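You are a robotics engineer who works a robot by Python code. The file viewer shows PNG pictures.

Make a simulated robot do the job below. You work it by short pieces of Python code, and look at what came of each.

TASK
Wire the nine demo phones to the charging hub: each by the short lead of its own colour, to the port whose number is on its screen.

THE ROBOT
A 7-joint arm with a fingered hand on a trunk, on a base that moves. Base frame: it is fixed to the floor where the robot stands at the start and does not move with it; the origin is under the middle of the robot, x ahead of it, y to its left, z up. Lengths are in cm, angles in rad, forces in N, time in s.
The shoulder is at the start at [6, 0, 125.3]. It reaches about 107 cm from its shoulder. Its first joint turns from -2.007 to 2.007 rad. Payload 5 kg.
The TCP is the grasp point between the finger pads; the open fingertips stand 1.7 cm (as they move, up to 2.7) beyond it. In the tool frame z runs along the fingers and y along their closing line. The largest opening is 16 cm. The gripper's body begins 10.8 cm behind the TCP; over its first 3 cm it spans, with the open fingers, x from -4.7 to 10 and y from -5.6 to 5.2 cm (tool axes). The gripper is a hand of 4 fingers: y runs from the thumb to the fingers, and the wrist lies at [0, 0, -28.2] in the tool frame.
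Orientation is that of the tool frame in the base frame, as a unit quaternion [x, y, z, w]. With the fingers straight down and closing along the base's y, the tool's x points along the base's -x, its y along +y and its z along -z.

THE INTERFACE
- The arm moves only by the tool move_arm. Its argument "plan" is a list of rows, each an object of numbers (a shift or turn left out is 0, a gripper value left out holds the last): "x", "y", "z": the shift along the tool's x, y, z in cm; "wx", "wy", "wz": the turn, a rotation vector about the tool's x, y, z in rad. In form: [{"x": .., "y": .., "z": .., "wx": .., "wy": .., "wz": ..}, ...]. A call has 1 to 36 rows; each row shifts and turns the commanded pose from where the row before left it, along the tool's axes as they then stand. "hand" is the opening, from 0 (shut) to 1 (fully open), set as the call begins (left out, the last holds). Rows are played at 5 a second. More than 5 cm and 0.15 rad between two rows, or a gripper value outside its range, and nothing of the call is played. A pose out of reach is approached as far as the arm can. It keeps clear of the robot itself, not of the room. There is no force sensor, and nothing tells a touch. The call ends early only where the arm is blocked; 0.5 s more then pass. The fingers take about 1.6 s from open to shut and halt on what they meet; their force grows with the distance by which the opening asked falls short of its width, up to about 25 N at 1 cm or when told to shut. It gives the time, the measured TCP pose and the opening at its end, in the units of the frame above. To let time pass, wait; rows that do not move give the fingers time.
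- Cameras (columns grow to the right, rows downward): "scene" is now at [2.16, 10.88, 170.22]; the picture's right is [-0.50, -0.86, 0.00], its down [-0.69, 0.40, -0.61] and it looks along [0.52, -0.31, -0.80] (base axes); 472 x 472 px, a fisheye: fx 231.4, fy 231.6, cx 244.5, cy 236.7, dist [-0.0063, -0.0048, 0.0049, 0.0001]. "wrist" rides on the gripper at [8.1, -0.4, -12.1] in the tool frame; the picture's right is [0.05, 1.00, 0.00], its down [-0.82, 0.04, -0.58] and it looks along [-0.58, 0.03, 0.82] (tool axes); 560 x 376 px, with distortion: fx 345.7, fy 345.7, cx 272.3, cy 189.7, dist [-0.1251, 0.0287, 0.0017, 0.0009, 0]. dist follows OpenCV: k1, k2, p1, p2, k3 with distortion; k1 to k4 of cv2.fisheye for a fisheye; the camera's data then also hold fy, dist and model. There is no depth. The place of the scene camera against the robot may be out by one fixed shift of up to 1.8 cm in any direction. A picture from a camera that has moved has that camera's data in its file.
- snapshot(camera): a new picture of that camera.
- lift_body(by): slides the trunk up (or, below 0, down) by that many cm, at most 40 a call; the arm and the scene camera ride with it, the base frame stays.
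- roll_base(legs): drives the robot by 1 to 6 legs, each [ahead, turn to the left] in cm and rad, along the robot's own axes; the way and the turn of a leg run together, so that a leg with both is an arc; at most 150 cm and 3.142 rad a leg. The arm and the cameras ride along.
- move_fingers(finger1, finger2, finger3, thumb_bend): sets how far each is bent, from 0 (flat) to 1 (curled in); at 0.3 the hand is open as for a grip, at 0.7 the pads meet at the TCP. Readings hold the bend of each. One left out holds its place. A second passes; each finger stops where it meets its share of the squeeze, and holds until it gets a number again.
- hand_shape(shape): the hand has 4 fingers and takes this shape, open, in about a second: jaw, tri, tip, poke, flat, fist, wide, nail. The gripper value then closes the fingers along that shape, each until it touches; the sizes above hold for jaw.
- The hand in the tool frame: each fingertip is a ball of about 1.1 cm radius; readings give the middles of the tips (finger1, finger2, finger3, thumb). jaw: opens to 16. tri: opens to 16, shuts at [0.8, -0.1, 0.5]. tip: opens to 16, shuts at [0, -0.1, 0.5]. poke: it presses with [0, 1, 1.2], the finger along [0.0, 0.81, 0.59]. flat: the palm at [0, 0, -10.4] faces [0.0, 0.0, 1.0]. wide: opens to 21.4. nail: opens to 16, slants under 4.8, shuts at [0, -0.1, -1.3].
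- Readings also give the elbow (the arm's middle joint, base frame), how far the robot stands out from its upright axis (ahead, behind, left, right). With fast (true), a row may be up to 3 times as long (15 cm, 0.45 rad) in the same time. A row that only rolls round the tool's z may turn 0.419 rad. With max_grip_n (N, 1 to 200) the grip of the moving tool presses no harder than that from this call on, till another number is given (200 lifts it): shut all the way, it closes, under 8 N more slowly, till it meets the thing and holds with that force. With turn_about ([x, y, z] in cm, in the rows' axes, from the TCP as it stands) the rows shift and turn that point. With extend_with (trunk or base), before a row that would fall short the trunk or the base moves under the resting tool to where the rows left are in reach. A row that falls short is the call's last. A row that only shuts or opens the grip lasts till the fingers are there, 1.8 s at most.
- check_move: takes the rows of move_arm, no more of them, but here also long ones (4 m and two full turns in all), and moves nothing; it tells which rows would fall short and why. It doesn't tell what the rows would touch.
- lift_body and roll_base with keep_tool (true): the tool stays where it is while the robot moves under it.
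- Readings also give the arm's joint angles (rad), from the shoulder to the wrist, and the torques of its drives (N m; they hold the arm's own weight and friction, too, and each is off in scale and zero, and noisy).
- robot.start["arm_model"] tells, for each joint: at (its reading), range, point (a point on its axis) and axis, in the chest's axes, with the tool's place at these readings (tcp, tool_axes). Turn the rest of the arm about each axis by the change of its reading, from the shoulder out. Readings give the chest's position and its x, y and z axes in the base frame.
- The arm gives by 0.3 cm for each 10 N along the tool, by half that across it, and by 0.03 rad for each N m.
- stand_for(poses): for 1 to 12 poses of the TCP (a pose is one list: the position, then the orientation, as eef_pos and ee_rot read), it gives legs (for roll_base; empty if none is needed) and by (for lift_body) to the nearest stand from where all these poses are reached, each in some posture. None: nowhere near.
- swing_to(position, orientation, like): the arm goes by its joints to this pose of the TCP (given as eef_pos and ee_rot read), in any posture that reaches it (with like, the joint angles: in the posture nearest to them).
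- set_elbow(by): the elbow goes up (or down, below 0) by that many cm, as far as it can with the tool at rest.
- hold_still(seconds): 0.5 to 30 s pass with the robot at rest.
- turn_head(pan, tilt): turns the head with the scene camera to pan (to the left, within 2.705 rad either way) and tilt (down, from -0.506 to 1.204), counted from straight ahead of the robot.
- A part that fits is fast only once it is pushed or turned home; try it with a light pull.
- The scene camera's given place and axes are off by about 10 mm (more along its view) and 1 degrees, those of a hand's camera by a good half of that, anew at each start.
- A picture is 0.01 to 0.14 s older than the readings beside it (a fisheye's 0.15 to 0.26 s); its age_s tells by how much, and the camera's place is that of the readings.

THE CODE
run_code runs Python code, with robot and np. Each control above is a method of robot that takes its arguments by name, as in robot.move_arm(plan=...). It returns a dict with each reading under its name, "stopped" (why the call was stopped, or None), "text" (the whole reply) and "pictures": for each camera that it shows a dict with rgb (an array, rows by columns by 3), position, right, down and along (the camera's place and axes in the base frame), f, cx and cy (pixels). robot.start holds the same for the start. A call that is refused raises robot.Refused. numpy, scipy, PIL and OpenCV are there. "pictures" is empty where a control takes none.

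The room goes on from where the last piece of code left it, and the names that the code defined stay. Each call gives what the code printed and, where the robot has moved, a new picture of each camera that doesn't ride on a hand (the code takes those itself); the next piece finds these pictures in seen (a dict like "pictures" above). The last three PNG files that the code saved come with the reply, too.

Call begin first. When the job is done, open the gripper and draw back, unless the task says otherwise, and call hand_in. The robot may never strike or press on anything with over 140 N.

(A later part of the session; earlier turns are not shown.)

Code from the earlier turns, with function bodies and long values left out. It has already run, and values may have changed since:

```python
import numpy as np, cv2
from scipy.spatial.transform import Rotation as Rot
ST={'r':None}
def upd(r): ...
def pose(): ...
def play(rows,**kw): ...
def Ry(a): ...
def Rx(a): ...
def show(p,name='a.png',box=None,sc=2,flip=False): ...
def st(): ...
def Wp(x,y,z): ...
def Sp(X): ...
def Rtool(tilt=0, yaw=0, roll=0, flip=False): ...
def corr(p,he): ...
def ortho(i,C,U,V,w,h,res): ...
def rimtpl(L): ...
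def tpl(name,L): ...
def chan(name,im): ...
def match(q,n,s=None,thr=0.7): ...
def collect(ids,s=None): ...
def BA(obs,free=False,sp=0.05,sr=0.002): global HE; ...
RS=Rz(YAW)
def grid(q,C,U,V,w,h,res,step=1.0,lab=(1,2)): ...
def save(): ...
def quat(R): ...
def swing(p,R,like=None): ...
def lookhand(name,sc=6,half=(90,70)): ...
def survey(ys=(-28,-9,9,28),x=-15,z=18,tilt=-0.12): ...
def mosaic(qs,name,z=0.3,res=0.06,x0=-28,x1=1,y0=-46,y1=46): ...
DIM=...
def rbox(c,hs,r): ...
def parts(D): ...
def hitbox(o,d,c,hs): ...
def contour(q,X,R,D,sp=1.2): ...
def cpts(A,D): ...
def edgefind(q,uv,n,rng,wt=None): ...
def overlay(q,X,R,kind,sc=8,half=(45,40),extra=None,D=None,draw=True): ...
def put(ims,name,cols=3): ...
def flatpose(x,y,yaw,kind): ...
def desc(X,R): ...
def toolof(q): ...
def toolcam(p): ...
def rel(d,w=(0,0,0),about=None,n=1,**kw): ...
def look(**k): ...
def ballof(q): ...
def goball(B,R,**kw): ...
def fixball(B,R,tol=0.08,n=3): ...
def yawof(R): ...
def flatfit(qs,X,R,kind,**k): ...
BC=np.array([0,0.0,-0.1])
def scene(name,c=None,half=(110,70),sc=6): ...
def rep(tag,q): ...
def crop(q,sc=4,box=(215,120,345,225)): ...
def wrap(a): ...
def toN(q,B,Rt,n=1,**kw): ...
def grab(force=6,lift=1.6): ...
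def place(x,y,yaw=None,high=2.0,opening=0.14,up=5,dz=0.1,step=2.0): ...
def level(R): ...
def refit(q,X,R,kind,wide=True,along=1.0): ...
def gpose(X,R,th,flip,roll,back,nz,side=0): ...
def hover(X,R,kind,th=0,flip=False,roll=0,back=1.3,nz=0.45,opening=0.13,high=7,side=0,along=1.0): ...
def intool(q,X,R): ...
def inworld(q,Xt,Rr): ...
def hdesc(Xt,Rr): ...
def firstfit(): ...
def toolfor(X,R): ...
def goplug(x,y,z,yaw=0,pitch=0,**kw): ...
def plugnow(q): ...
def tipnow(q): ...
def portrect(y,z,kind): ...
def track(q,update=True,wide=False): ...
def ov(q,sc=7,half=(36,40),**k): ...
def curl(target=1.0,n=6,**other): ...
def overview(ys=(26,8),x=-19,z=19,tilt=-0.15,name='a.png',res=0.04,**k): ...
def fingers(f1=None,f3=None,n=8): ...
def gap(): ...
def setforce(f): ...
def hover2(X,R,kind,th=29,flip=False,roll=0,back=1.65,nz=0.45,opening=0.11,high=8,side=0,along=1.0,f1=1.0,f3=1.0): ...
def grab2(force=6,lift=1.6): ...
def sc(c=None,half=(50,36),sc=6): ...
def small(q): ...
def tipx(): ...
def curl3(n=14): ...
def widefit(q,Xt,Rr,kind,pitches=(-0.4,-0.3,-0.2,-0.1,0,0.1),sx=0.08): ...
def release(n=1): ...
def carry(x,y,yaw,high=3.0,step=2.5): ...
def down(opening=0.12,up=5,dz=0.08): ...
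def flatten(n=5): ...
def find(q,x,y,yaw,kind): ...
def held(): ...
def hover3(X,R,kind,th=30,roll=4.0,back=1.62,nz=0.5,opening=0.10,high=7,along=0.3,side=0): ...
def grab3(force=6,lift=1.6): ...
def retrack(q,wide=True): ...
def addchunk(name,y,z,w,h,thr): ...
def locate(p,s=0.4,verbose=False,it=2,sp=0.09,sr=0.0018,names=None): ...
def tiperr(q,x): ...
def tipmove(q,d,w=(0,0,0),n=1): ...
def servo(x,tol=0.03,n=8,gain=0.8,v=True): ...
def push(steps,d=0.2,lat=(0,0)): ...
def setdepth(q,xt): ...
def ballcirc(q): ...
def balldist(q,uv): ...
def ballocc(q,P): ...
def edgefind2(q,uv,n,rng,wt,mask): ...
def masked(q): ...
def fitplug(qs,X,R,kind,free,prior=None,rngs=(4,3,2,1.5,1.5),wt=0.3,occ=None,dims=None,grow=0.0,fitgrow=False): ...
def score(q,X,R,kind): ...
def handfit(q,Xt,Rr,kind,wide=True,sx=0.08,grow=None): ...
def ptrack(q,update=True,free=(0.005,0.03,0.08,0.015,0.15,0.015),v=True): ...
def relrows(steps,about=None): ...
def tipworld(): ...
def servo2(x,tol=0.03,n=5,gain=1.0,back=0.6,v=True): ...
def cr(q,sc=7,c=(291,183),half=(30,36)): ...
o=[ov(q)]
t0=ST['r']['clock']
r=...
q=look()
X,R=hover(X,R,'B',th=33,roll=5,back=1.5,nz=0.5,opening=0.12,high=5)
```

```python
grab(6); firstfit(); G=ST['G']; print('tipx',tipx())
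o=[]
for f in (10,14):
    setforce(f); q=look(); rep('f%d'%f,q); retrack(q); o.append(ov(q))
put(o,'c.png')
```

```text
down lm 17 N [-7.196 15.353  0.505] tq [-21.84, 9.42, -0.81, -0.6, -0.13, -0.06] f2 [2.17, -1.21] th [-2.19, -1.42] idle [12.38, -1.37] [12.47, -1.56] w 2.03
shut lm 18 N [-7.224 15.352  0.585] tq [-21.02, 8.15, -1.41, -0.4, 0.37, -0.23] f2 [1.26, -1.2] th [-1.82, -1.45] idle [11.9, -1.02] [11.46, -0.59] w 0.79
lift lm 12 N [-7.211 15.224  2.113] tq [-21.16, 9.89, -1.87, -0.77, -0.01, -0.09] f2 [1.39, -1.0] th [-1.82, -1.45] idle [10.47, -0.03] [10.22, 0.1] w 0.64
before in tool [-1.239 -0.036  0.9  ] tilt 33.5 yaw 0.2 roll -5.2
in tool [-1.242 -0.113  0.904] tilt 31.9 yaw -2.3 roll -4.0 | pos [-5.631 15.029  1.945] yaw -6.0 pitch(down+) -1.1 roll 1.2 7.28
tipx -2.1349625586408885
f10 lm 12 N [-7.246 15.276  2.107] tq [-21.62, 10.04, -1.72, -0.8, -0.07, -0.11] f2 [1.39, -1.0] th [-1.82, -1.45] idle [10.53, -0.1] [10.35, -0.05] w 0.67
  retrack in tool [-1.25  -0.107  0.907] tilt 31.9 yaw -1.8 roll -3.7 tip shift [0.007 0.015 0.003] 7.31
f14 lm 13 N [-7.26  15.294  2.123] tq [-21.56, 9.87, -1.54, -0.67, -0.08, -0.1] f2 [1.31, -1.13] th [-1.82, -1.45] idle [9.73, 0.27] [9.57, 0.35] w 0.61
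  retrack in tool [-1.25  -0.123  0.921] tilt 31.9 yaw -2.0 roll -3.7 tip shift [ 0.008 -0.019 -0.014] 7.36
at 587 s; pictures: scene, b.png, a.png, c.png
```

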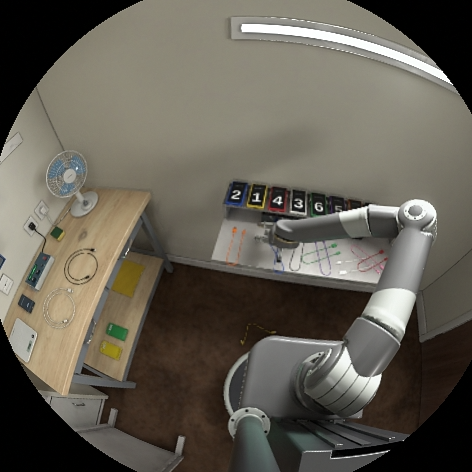

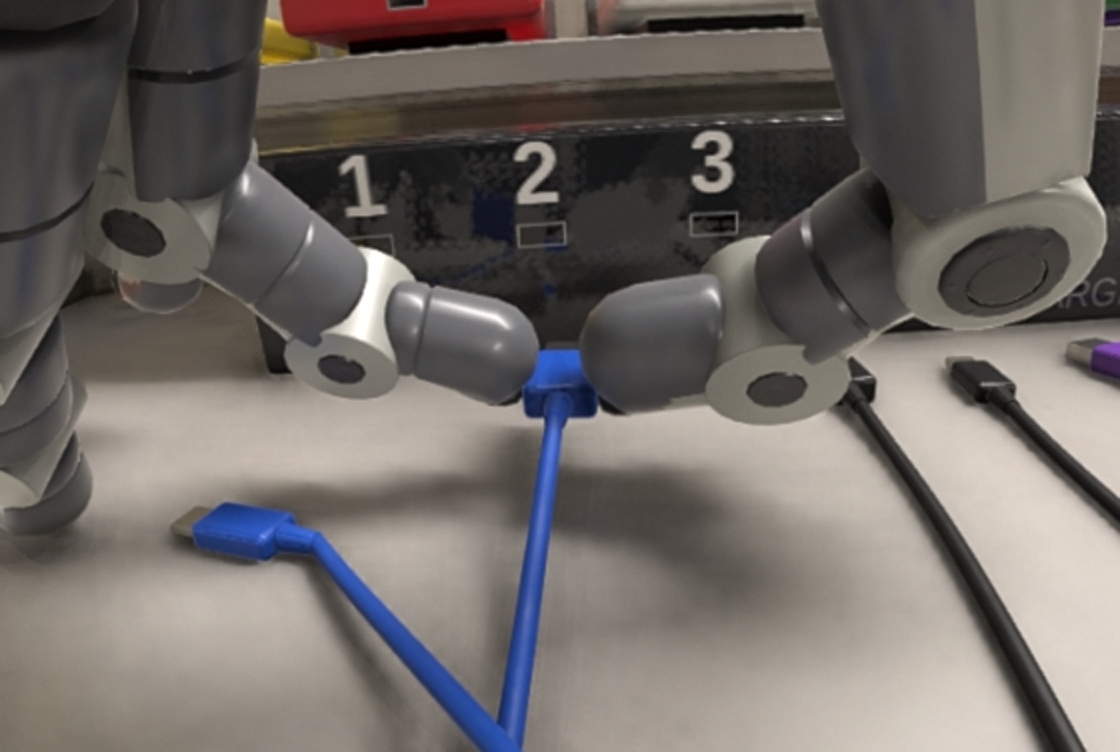

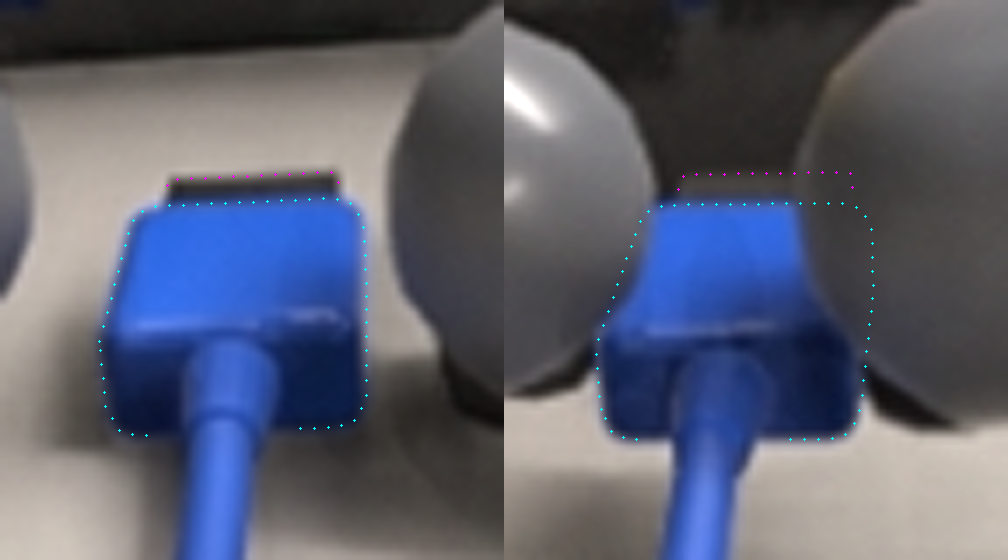

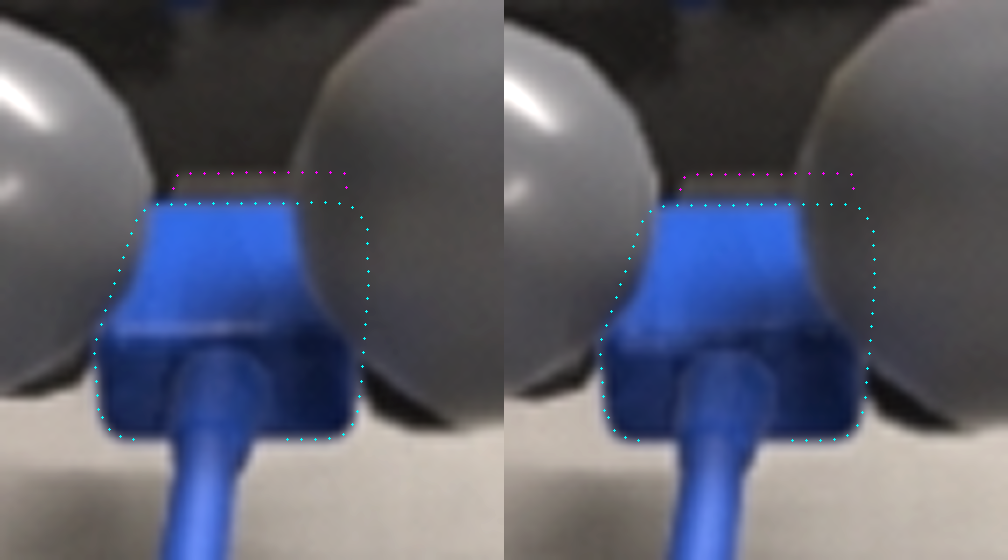

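```python
open('lib12.py','a').write('''
def curl3w(ways=(0.3,0.5,0.6,0.66,0.76,0.86,1.0),v=False):
    ft0=np.array(ST['r']['fingertips'])
    for b in ways:
        for i in range(4):
            kw=dict(finger3=b)
            if ST['r']['bend'][0]>0.04: kw['finger1']=0.0
            r=upd(robot.move_fingers(**kw)); ft=np.array(r['fingertips'])
            if abs(ft-ft0)[[1,3]].max()>0.35: print('pinch moved!',r['fingertips']); return False
            if abs(r['bend'][2]-b)<0.025: break
        if v: print(b,r['bend'],r['fingertips'][2]); ptrack(look(),False)
    print('curled',r['bend'],r['fingertips'],gap()); return True
'''); exec(open('lib12.py').read())
G['port']=(15.6,4.0)
goplug(-6,15.6,3.0); q=look(); retrack(q); o=[ov(q)]
curl3w(v=True); q=look(); retrack(q); o.append(ov(q)); put(o,'a.png'); show(q,'b.png',flip=True)
```

```text
retrack in tool [-1.251 -0.101  0.928] tilt 31.9 yaw -1.2 roll -2.9 tip shift [ 0.004  0.035 -0.002] 7.52
0.3 [0.11, 0.73, 0.3, 0.59] [-3.02, 8.98, 0.61]
  ptrack in tool [-1.257 -0.116  0.92 ] tilt 31.8 yaw -1.5 roll -3.1 tip shift [ 0.001 -0.02   0.011] 7.44
0.5 [0.06, 0.73, 0.45, 0.59] [-2.97, 5.93, 0.89]
  ptrack in tool [-1.256 -0.117  0.923] tilt 31.9 yaw -1.5 roll -3.0 tip shift [ 0.002 -0.021  0.005] 7.18
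pinch moved! [[3.06, 11.79, -0.8], [0.03, 0.83, -1.38], [-3.1, 3.0, 0.58], [0.0, -1.61, -1.42]]
  retrack in tool [-1.243 -0.118  0.951] tilt 21.4 yaw -1.7 roll -4.2 tip shift [-0.01  -0.031  0.14 ] 2.91
at 595 s; pictures: scene, a.png, b.png
```

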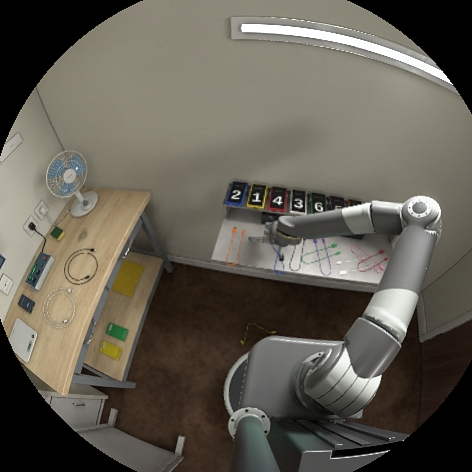

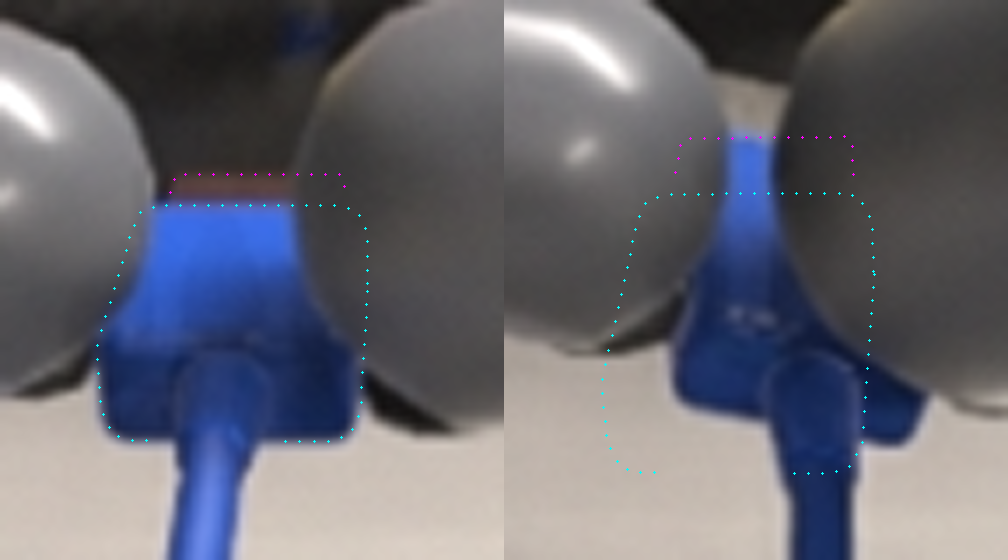

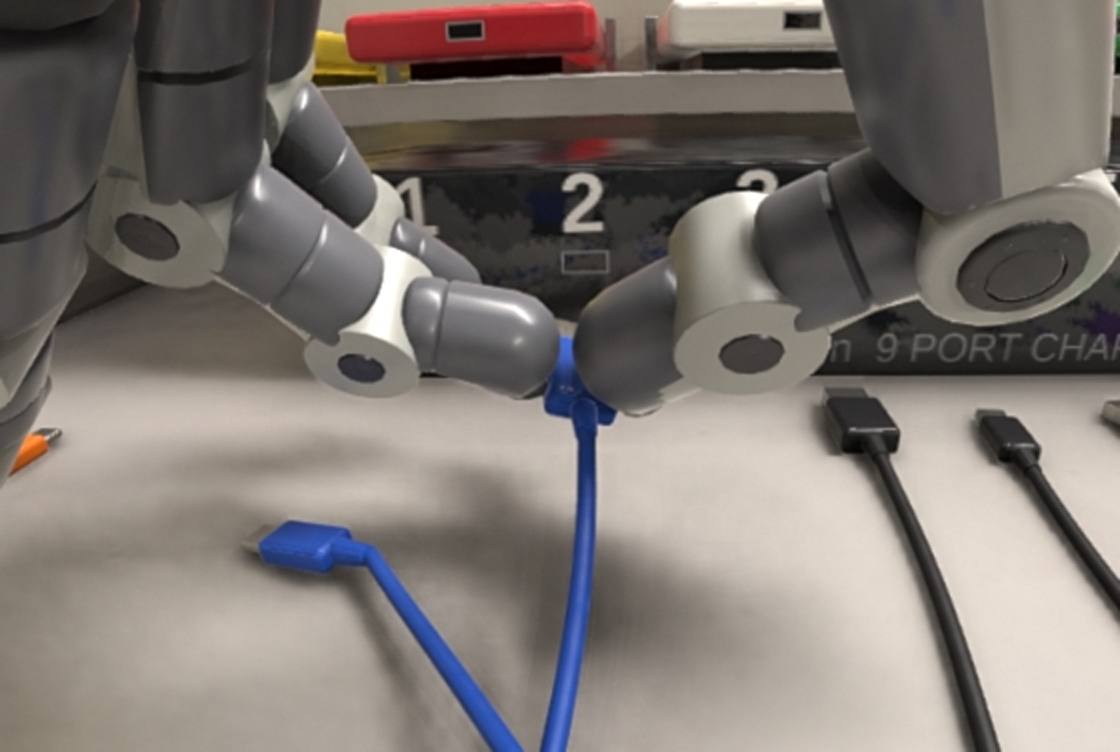

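```python
q=look(); b,Rc=ballof(q); print(Sp(b)); toN(q,Wp(-7.3,15.4,1.5),Rtool(np.radians(32),0,np.radians(6)),n=3)
q=look(); rep('low',q); o=[crop(q,3,(150,90,450,260))]
upd(robot.move_fingers(finger3=0.3,finger1=0.0)); q=look(); rep('0.3',q); o.append(crop(q,3,(150,90,450,260)))
flatten(6); q=look(); rep('flat',q); o.append(crop(q,3,(150,90,450,260)))
put(o,'a.png',cols=1)
```

```text
[-7.626 15.713  3.283]
low lm 9 N [-7.288 15.419  1.596] tq [-22.28, 10.34, -1.34, -0.8, -0.22, -0.09] f2 [0.83, -1.38] th [-1.67, -1.51] idle [11.79, -0.8] [3.0, 0.58] w 12.3
0.3 lm 15 N [-7.266 15.415  1.658] tq [-21.9, 10.14, -1.73, -0.72, -0.13, -0.1] f2 [1.26, -1.19] th [-1.81, -1.39] idle [11.46, -0.54] [5.23, 0.77] w 12.22
flat lm 16 N [-7.27  15.415  1.657] tq [-21.8, 10.02, -1.66, -0.73, -0.2, -0.09] f2 [1.26, -1.19] th [-1.93, -1.49] idle [12.84, -1.84] [12.43, -1.6] w 13.48
at 601 s; pictures: scene, a.png
```

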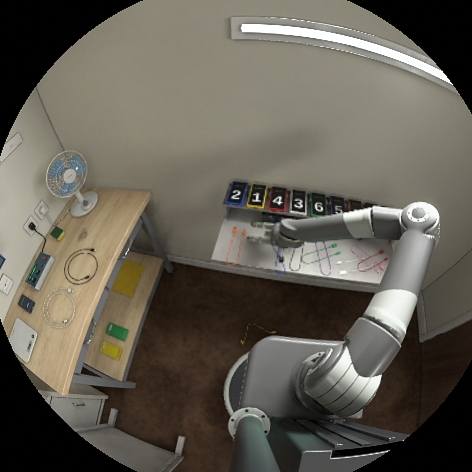

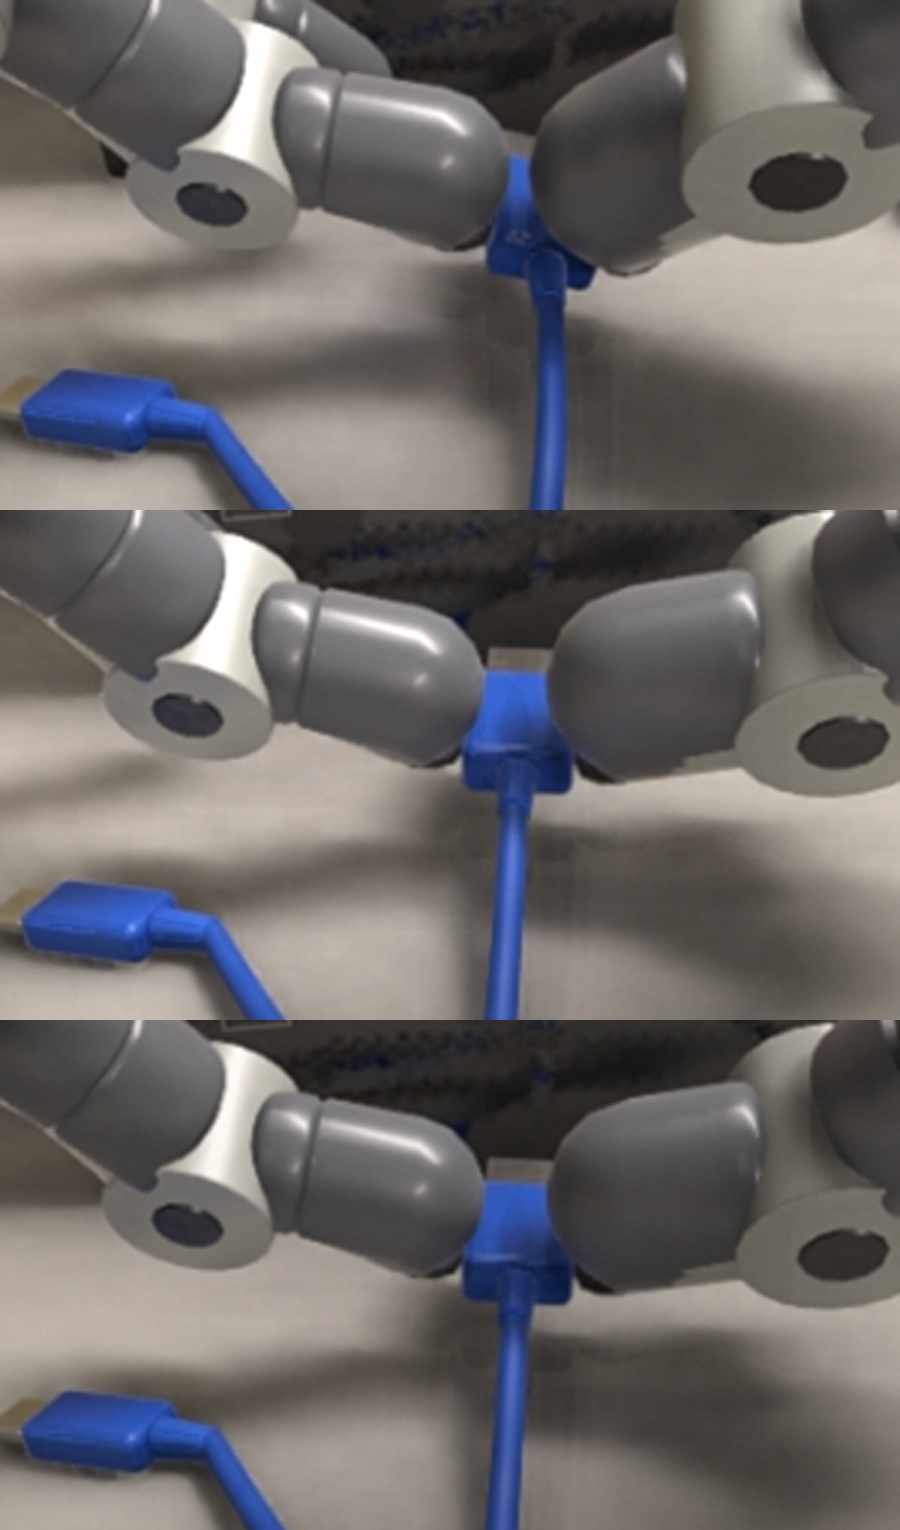

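```python
G['Xt']=np.array([-1.25,-0.1,0.93]); G['Rr']=np.diag([-1.,1,-1])@Rot.from_euler('YZX',[31,-1.2,-2.9],degrees=True).as_matrix()
r=widefit(q,G['Xt'],G['Rr'],'B',pitches=(-0.2,-0.1,0,0.1),sx=0.1); G['Xt'],G['Rr']=r[0],r[1]; print(hdesc(r[0],r[1]),desc(r[2],r[3]),r[4],tipx()); put([ov(q)],'a.png')
```

```text
in tool [-1.419 -0.108  0.703] tilt 20.7 yaw 0.9 roll 1.8 pos [-5.641 15.296  1.709] yaw -0.4 pitch(down+) -11.1 roll 7.9 7.045579429750226 -2.352184920597144
at 601 s; pictures: a.png
```

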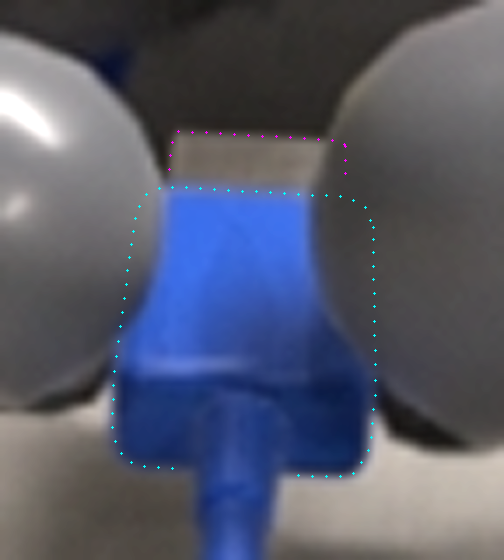

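```python
Rt=Rtool(np.radians(34),0,np.radians(5))
toN(q,Wp(-7.3,15.4,0.9),Rt,n=2); q=look(); toN(q,Wp(-7.3,15.4,0.5),Rt,n=2); q=look(); rep('down',q)
X,R=find(q,-5.7,15.3,0,'B'); G['Xt'],G['Rr']=intool(q,X,R); print(hdesc(G['Xt'],G['Rr']),tipx()); o=[ov(q,5)]
c=[crop(q,2,(150,90,450,260))]
for b in (0.3,0.3,0.5,0.5,0.5):
    r=upd(robot.move_fingers(finger3=b,finger1=0.0)); print(b,r['bend'],r['fingertips'])
q=look(); c.append(crop(q,2,(150,90,450,260)))
put(c,'b.png',cols=2); put(o,'a.png')
```

```text
down lm 16 N [-7.278 15.342  0.681] tq [-19.53, 7.87, -0.09, -0.11, 0.07, -0.01] f2 [1.26, -1.19] th [-1.77, -1.49] idle [12.84, -1.84] [12.57, -1.57] w 13.47
found pos [-5.398 15.166  0.402] yaw -2.8 pitch(down+) -2.2 roll 0.4 4.61
in tool [-1.41  -0.205  1.17 ] tilt 31.7 yaw -2.8 roll -4.7 -2.303367263491232
0.3 [0.0, 0.73, 0.17, 0.58] [[3.02, 12.84, -1.84], [0.02, 1.26, -1.19], [-2.97, 10.68, -0.16], [-0.06, -1.77, -1.49]]
0.3 [0.0, 0.73, 0.29, 0.58] [[3.02, 12.84, -1.84], [0.02, 1.26, -1.19], [-3.04, 9.24, 0.57], [-0.06, -1.77, -1.49]]
0.5 [0.0, 0.73, 0.35, 0.58] [[3.02, 12.84, -1.84], [0.02, 1.26, -1.19], [-3.04, 7.95, 1.02], [-0.06, -1.77, -1.49]]
0.5 [0.0, 0.73, 0.38, 0.58] [[3.02, 12.84, -1.84], [0.02, 1.26, -1.19], [-3.01, 7.29, 1.05], [-0.06, -1.77, -1.49]]
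0.5 [0.0, 0.73, 0.43, 0.58] [[3.02, 12.84, -1.84], [0.02, 1.26, -1.19], [-3.02, 6.43, 0.94], [-0.06, -1.77, -1.49]]
at 608 s; pictures: scene, b.png, a.png
```

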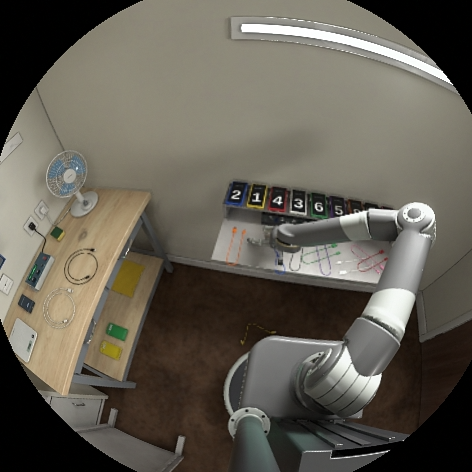

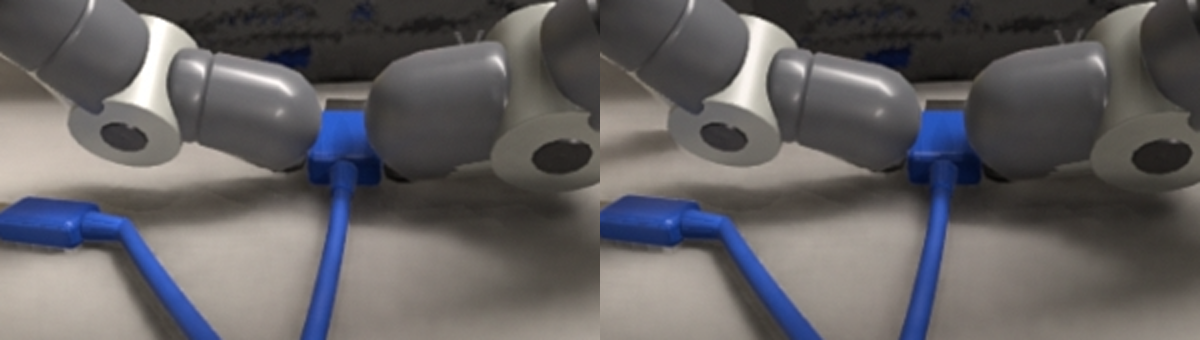

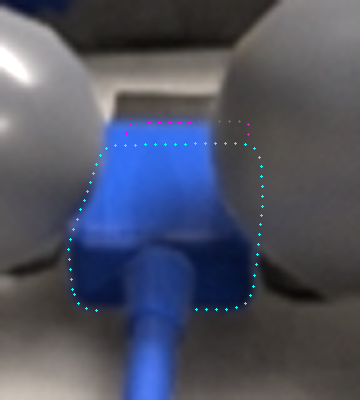

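```python
flatten(6); rel((0,0,0.8),n=2); q=look(); rep('up',q)
G['Xt']=np.array([-1.42,-0.11,0.75]); G['Rr']=np.diag([-1.,1,-1])@Rot.from_euler('YZX',[24,0,0],degrees=True).as_matrix()
r=widefit(q,G['Xt'],G['Rr'],'B',pitches=(-0.1,0,0.1),sx=0.1); G['Xt'],G['Rr']=r[0],r[1]; print(hdesc(r[0],r[1]),desc(r[2],r[3]),r[4],tipx()); o=[ov(q)]
goplug(-7,15.6,2.0); q=look(); retrack(q); o.append(ov(q)); put(o,'a.png')
```

```text
up lm 16 N [-7.33  15.363  1.245] tq [-22.12, 10.12, -1.23, -0.83, -0.01, -0.03] f2 [1.26, -1.19] th [-1.77, -1.49] idle [12.84, -1.84] [12.36, -1.31] w 13.47
in tool [-1.398 -0.13   0.798] tilt 26.2 yaw 0.1 roll -1.4 pos [-5.669 15.232  1.271] yaw -0.5 pitch(down+) -7.8 roll 3.6 6.826262220839491 -2.321439166119261
  retrack in tool [-1.393 -0.132  0.806] tilt 26.7 yaw 0.1 roll -0.8 tip shift [-0.001 -0.001 -0.017] 7.98
at 614 s; pictures: scene, a.png
```

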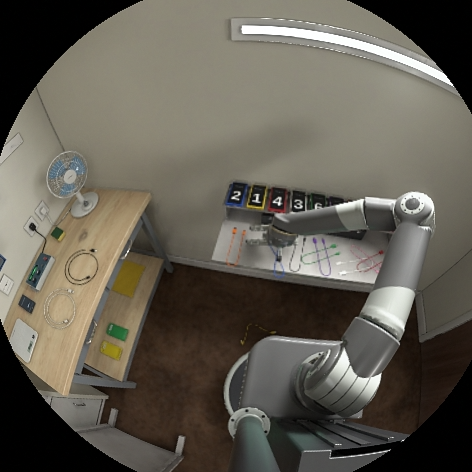

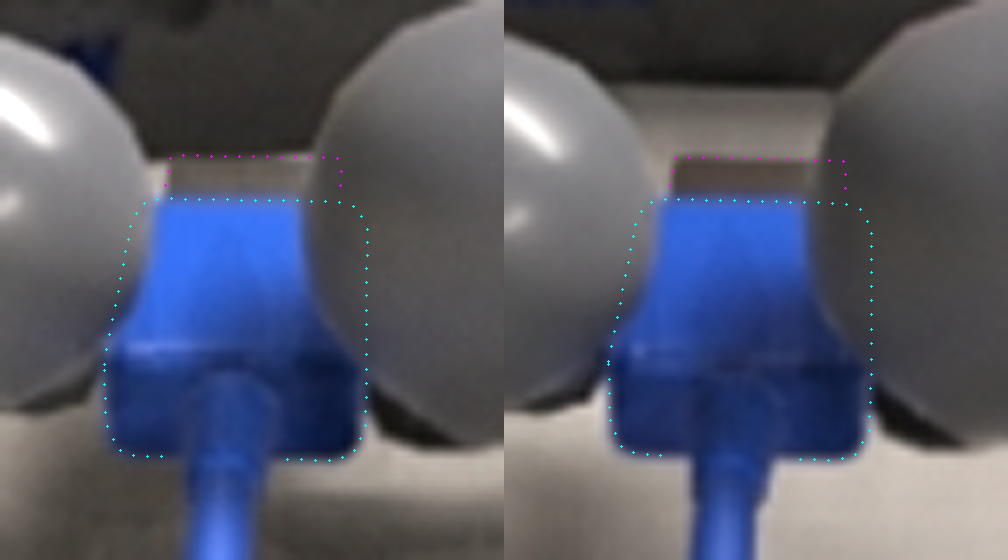

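```python
open('lib12.py','a').write('''
AM=robot.start['arm_model']
'''); exec(open('lib12.py').read())
print(AM)
goplug(-4.5,15.6,4.0); goplug(-2.0,15.6,4.0); q=look(); ptrack(q)
q=servo2(-0.3,tol=0.04,n=4); ptrack(q,False); rep('at',q); st()
put([ov(q),cr(q,7,(284,183),(36,40))],'a.png'); show(q,'b.png',flip=True)
```

```text
{'at': [1.66976, 0.26093, 0.80826, 1.90939, -0.5613, 1.24651, -2.68746], 'range': [[-1.95477, 1.95477], [-0.31416, 2.70526], [-2.56563, 2.56563], [0.03491, 2.56563], [-2.86234, 2.86234], [-2.86234, 2.86234], [-3.00197, 3.00197]], 'point': [[6.0, 0.01, -9.99], [6.0, 0.01, 0.01], [5.7, -2.97, 11.22], [7.6, -12.83, 36.68], [16.22, -22.41, 33.9], [32.93, -38.67, 20.83], [32.92, -38.68, 13.83]], 'axis': [[0.0, -0.0001, -1.0], [0.9951, -0.0987, 0.0], [-0.0255, -0.2566, 0.9662], [0.7564, 0.627, 0.1865], [0.6249, -0.6085, -0.489], [0.7781, 0.3794, -0.5007], [-0.0004, -0.0005, -1.0]], 'slides': [False, False, False, False, False, False, False], 'tcp': [32.92, -38.69, -7.34], 'tool_axes': [[-1.0, 0.0003, 0.0004], [0.0003, 1.0, -0.0005], [-0.0004, -0.0005, -1.0]]}
  ptrack in tool [-1.397 -0.129  0.8  ] tilt 25.4 yaw 0.2 roll -0.9 tip shift [0.001 0.004 0.027] 6.48
  servo 0 lm 5 tip [-1.043 15.425  4.142] rot [0.2 1.6 0.1]
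  servo 1 lm 7 tip [-0.268 15.809  4.053] rot [-0.   0.  -0.4]
  servo 2 lm 5 tip [-0.253 15.651  3.922] rot [ 0.   0.1 -0.3]
  servo 3 lm 6 tip [-0.363 15.663  4.02 ] rot [-0.  -0.1 -0.3]
  servo 4 lm 5 tip [-0.321 15.583  3.977] rot [-0.   0.  -0.4]
  ptrack in tool [-1.397 -0.135  0.803] tilt 25.5 yaw -0.0 roll -0.9 tip shift [ 0.001 -0.009 -0.004] 5.75
at lm 5 N [-2.88  15.694  4.192] tq [-23.54, 10.06, -3.57, -0.57, -0.2, -0.09] f2 [1.26, -1.19] th [-1.77, -1.49] idle [12.84, -1.84] [12.36, -1.31] w 13.47
{'clock': 620.7, 'eef_pos': [80.42, -2.28, 89.27], 'gripper_width': 13.47, 'bend': [0.0, 0.73, 0.02, 0.58], 'joint angles': [0.506, 1.223, 1.004, 1.826, -2.128, 0.972, -0.323], 'elbow': [48.51, -27.37, 136.56]}
at 621 s; pictures: scene, a.png, b.png
```

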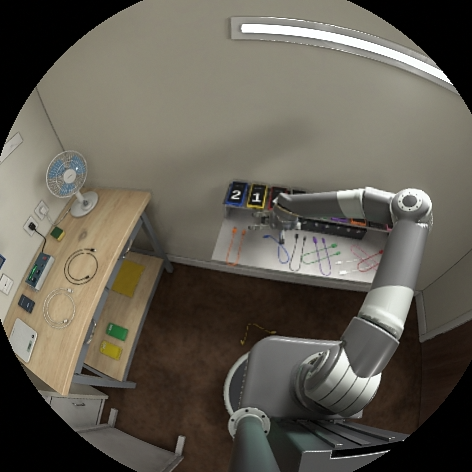

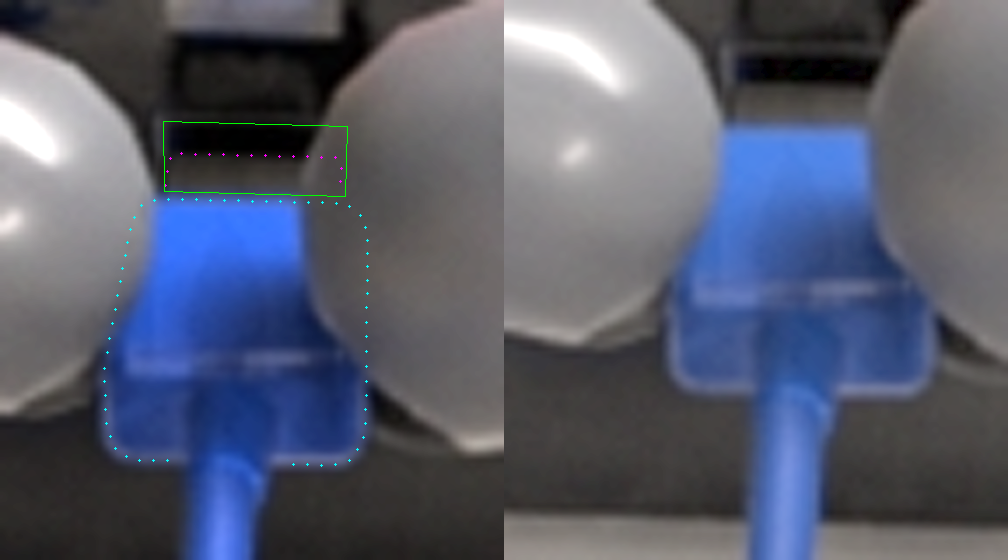

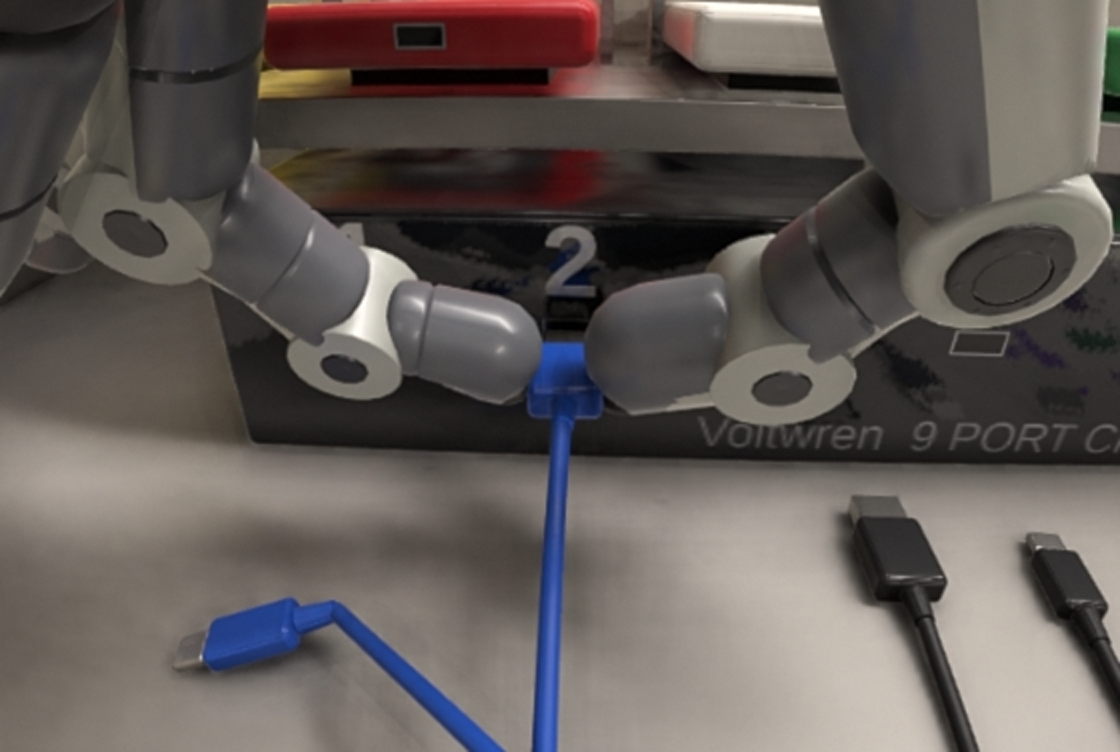

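```python
open('lib12.py','a').write('''
def jac(r,P):
    C=np.array(r['chest axes']).T; c=np.array(r['chest position']); Rr=np.eye(3); t=np.zeros(3); J=[]
    for a0,p,ax,a in zip(AM['at'],AM['point'],AM['axis'],r['joint angles']):
        p=Rr@np.array(p)+t; ax=Rr@np.array(ax); J.append(np.cross(C@ax,P-(c+C@p))/100)
        Q=Rot.from_rotvec(ax*(a-a0)).as_matrix(); Rr=Q@Rr; t=Q@(t-p)+p
    return np.array(J)
TW=1/np.array([0.4,0.45,0.4,0.4,0.12,0.12,0.05])
def force(t0,P=None):
    """force of the tool on the world, shelf axes, from the torques' change since t0"""
    r=ST['r']; P=pose()[0]+pose()[1]@BC if P is None else P
    J=jac(r,P)@RS; dt=np.array(r['joint torques'])-t0
    return np.linalg.lstsq(J*TW[:,None],dt*TW,rcond=None)[0]
def tq(): return np.array(ST['r']['joint torques'])
'''); exec(open('lib12.py').read())
t0=tq(); o=[]; cum=0
for i in range(6):
    rel((0.2,0,0)); cum+=0.2; q=look(); print('push',round(cum,1),'lm',q['nlm'],'tip',Sp(tipnow(q)[0]),'F',force(t0).round(1),ST['r']['fingertips'][1:]); d=ptrack(q,False); o.append(cr(q,6,(284,180),(30,40)))
put(o,'a.png'); show(q,'b.png',flip=True)
```

```text
push 0.2 lm 7 tip [-0.136 15.674  4.015] F [-0.5 -0.4  1.5] [[0.02, 1.26, -1.19], [-2.96, 12.36, -1.31], [-0.06, -1.77, -1.49]]
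  ptrack in tool [-1.396 -0.126  0.803] tilt 25.6 yaw 0.3 roll -0.9 tip shift [-0.     0.004 -0.006] 5.97
push 0.4 lm 8 tip [ 0.092 15.613  4.01 ] F [ 0.3  0.1 -0. ] [[0.02, 1.26, -1.19], [-2.96, 12.36, -1.31], [-0.06, -1.77, -1.49]]
  ptrack in tool [-1.4   -0.128  0.795] tilt 25.1 yaw 0.3 roll -1.0 tip shift [0.001 0.003 0.009] 5.21
push 0.6 lm 10 tip [ 0.25  15.613  4.011] F [ 1.4 -0.9  0.8] [[0.02, 1.26, -1.19], [-2.96, 12.36, -1.31], [-0.06, -1.77, -1.49]]
  ptrack in tool [-1.396 -0.127  0.805] tilt 24.6 yaw 0.1 roll -0.9 tip shift [0.001 0.    0.007] 5.51
push 0.8 lm 10 tip [ 0.451 15.614  4.031] F [2.  0.1 0.2] [[0.02, 1.26, -1.19], [-2.96, 12.36, -1.31], [-0.06, -1.77, -1.49]]
  ptrack in tool [-1.355 -0.13   0.888] tilt 25.1 yaw 0.1 roll -0.7 tip shift [-0.    -0.001 -0.093] 5.59
push 1.0 lm 10 tip [ 0.633 15.588  4.022] F [ 2.1 -0.5  0.5] [[0.02, 1.26, -1.19], [-2.96, 12.36, -1.31], [-0.06, -1.77, -1.49]]
  ptrack in tool [-1.307 -0.13   0.974] tilt 23.8 yaw -0.0 roll -0.6 tip shift [-0.007 -0.001 -0.171] 5.48
push 1.2 lm 10 tip [ 0.746 15.567  3.977] F [ 3.1 -1.1  0.9] [[0.02, 1.26, -1.19], [-2.96, 12.36, -1.31], [-0.06, -1.77, -1.49]]
  ptrack in tool [-1.298 -0.136  0.992] tilt 23.2 yaw 0.4 roll -0.9 tip shift [-0.008 -0.001 -0.181] 5.41
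at 625 s; pictures: scene, a.png, b.png
```

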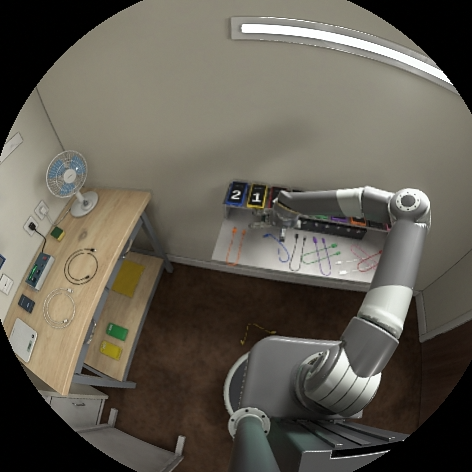

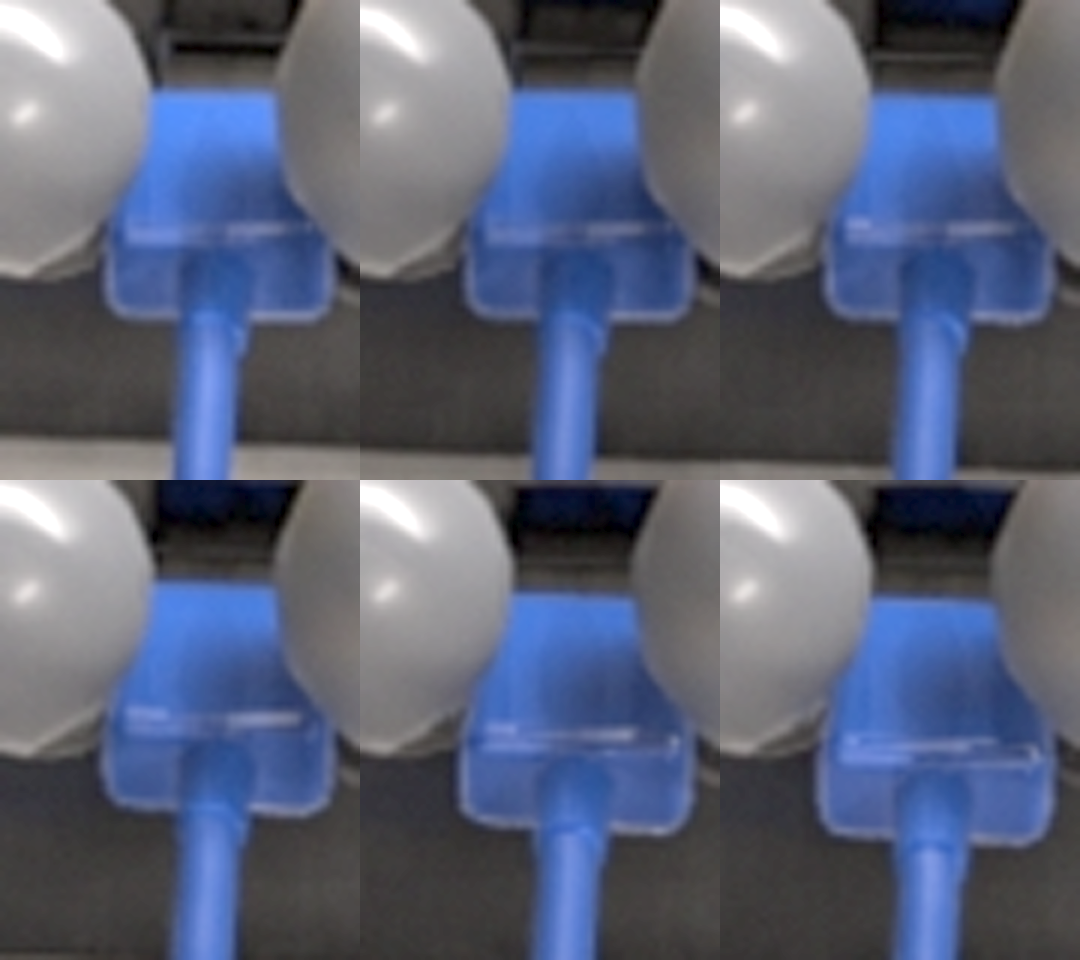

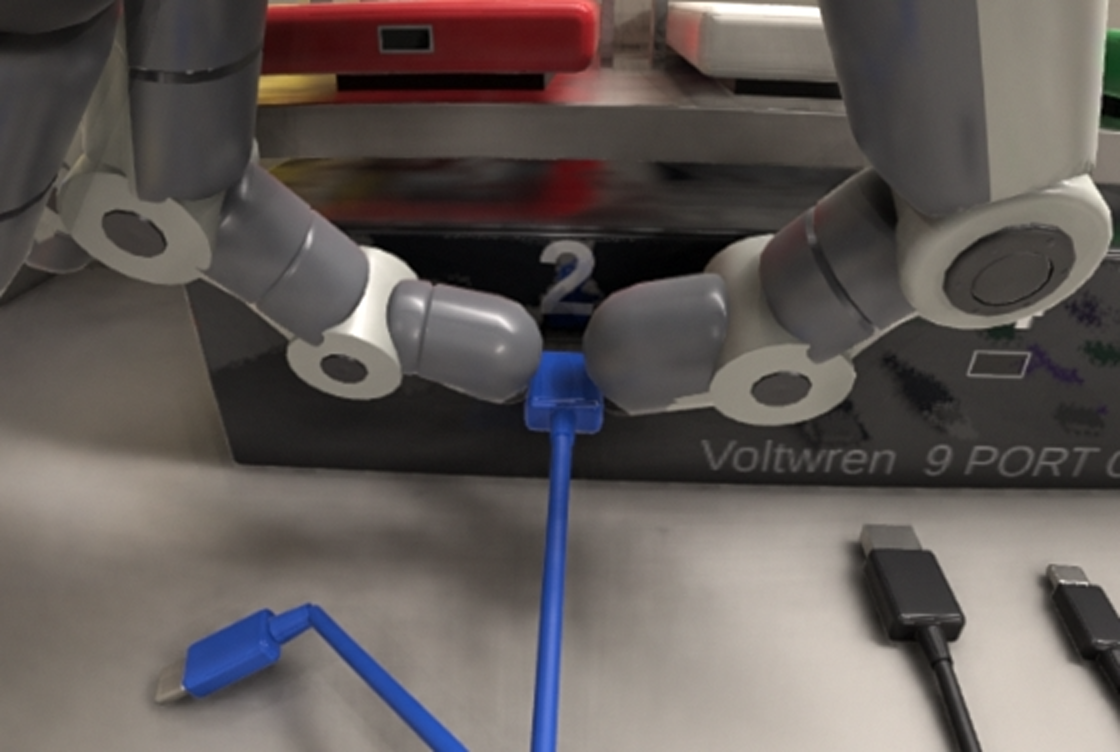

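```python
rel((-0.15,0.02,0)); q=look(); print(Sp(ballof(q)[0]),force(t0).round(1)); o=[cr(q,6,(284,185),(34,45))]
play([{}],hand=0.125); q=look(); rep('open',q); o.append(cr(q,6,(284,185),(34,45)))
put(o,'a.png'); show(q,'b.png',flip=True)
```

```text
[-1.813 15.674  4.2  ] [ 0.2 -1.1  2.1]
open lm 12 N [-1.827 15.706  4.153] tq [-24.81, 10.37, -4.27, -0.55, -0.29, -0.03] f2 [2.04, -1.18] th [-2.29, -1.44] idle [12.47, -1.51] [12.63, -1.64] w 2.03
at 627 s; pictures: scene, a.png, b.png
```

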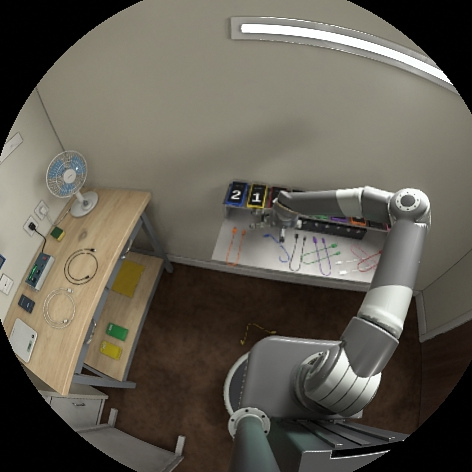

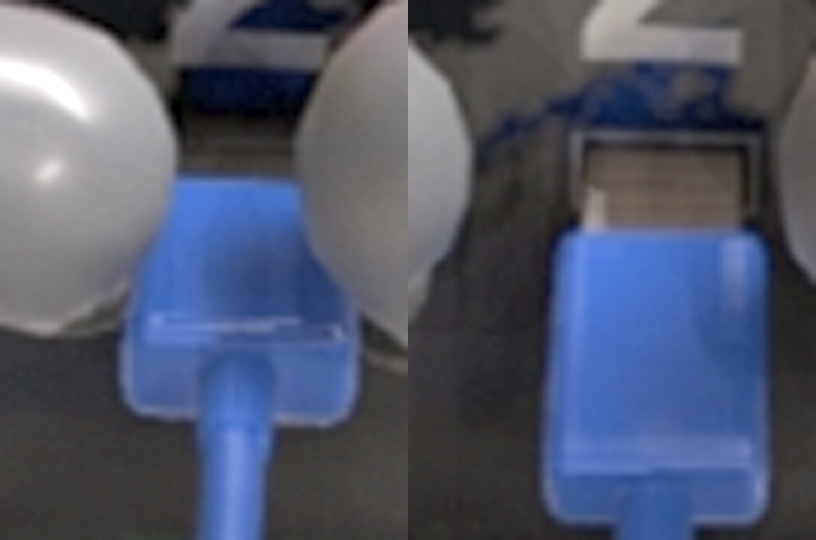

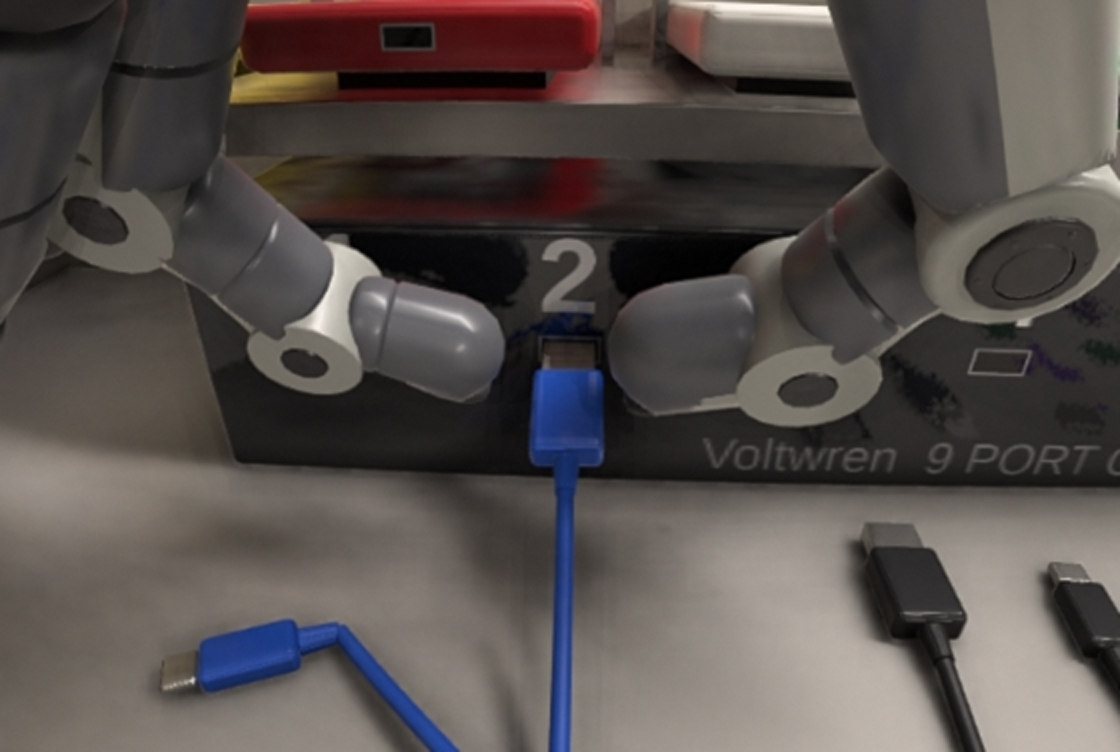

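```python
open('lib12.py','a').write('''
def hangfit(qs,port,kind,pts=(0,-0.1,-0.2,-0.3,-0.4),deps=(0.2,),guess=None):
    best=None; l=DIM[kind]['l']
    starts=[guess] if guess is not None else [(Wp(d,*port)-(RS@Ry(pt))[:,0]*l,RS@Ry(pt)) for pt in pts for d in deps]
    for X0,R0 in starts:
        Xn,Rn,D,e=fitplug(qs,X0,R0,kind,[0.3,0.2,0.2,0.1,0.3,0.2],occ=ballocc,rngs=(4,3,2,1.5),grow=0); s=np.mean([score(q,Xn,Rn,kind) for q in qs])
        if best is None or s>best[2]: best=(Xn,Rn,s)
    X,R,s=best; print('hang',desc(X,R),'tip',Sp(X+R[:,0]*l),round(s,2)); return X,R
'''); exec(open('lib12.py').read())
q1=q; rel((-0.5,0,2.5),n=2); q2=look(); rel((-3,0,3),n=2); q3=look()
X,R=hangfit([q1,q2,q3],(15.6,4.0),'B')
put([overlay(k,X,R,'B',6,(36,45),extra=[portrect(15.6,4,'B')]) for k in (q1,q2,q3)],'a.png')
goball(Wp(-8,15.6,11),Rtool(np.radians(40),0,0))
r=upd(robot.hand_shape(shape='tip')); print(r['fingertips']); r=play([{}],hand=0.17); print(r['fingertips'],r['gripper_width']); q=look(); show(q,'b.png',flip=True)
```

```text
hang pos [-0.625 15.588  3.695] yaw 2.1 pitch(down+) -31.7 roll 0.4 tip [ 0.148 15.617  4.174] 7.4
[[2.95, 12.47, -1.51], [-0.06, 8.78, 0.64], [-2.98, 12.29, -1.29], [-0.04, -8.85, 0.51]]
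[[2.97, 12.41, -1.42], [-0.05, 2.43, 0.59], [-3.0, 12.1, -1.11], [0.0, -2.59, 0.41]] 2.8
at 634 s; pictures: scene, a.png, b.png
```

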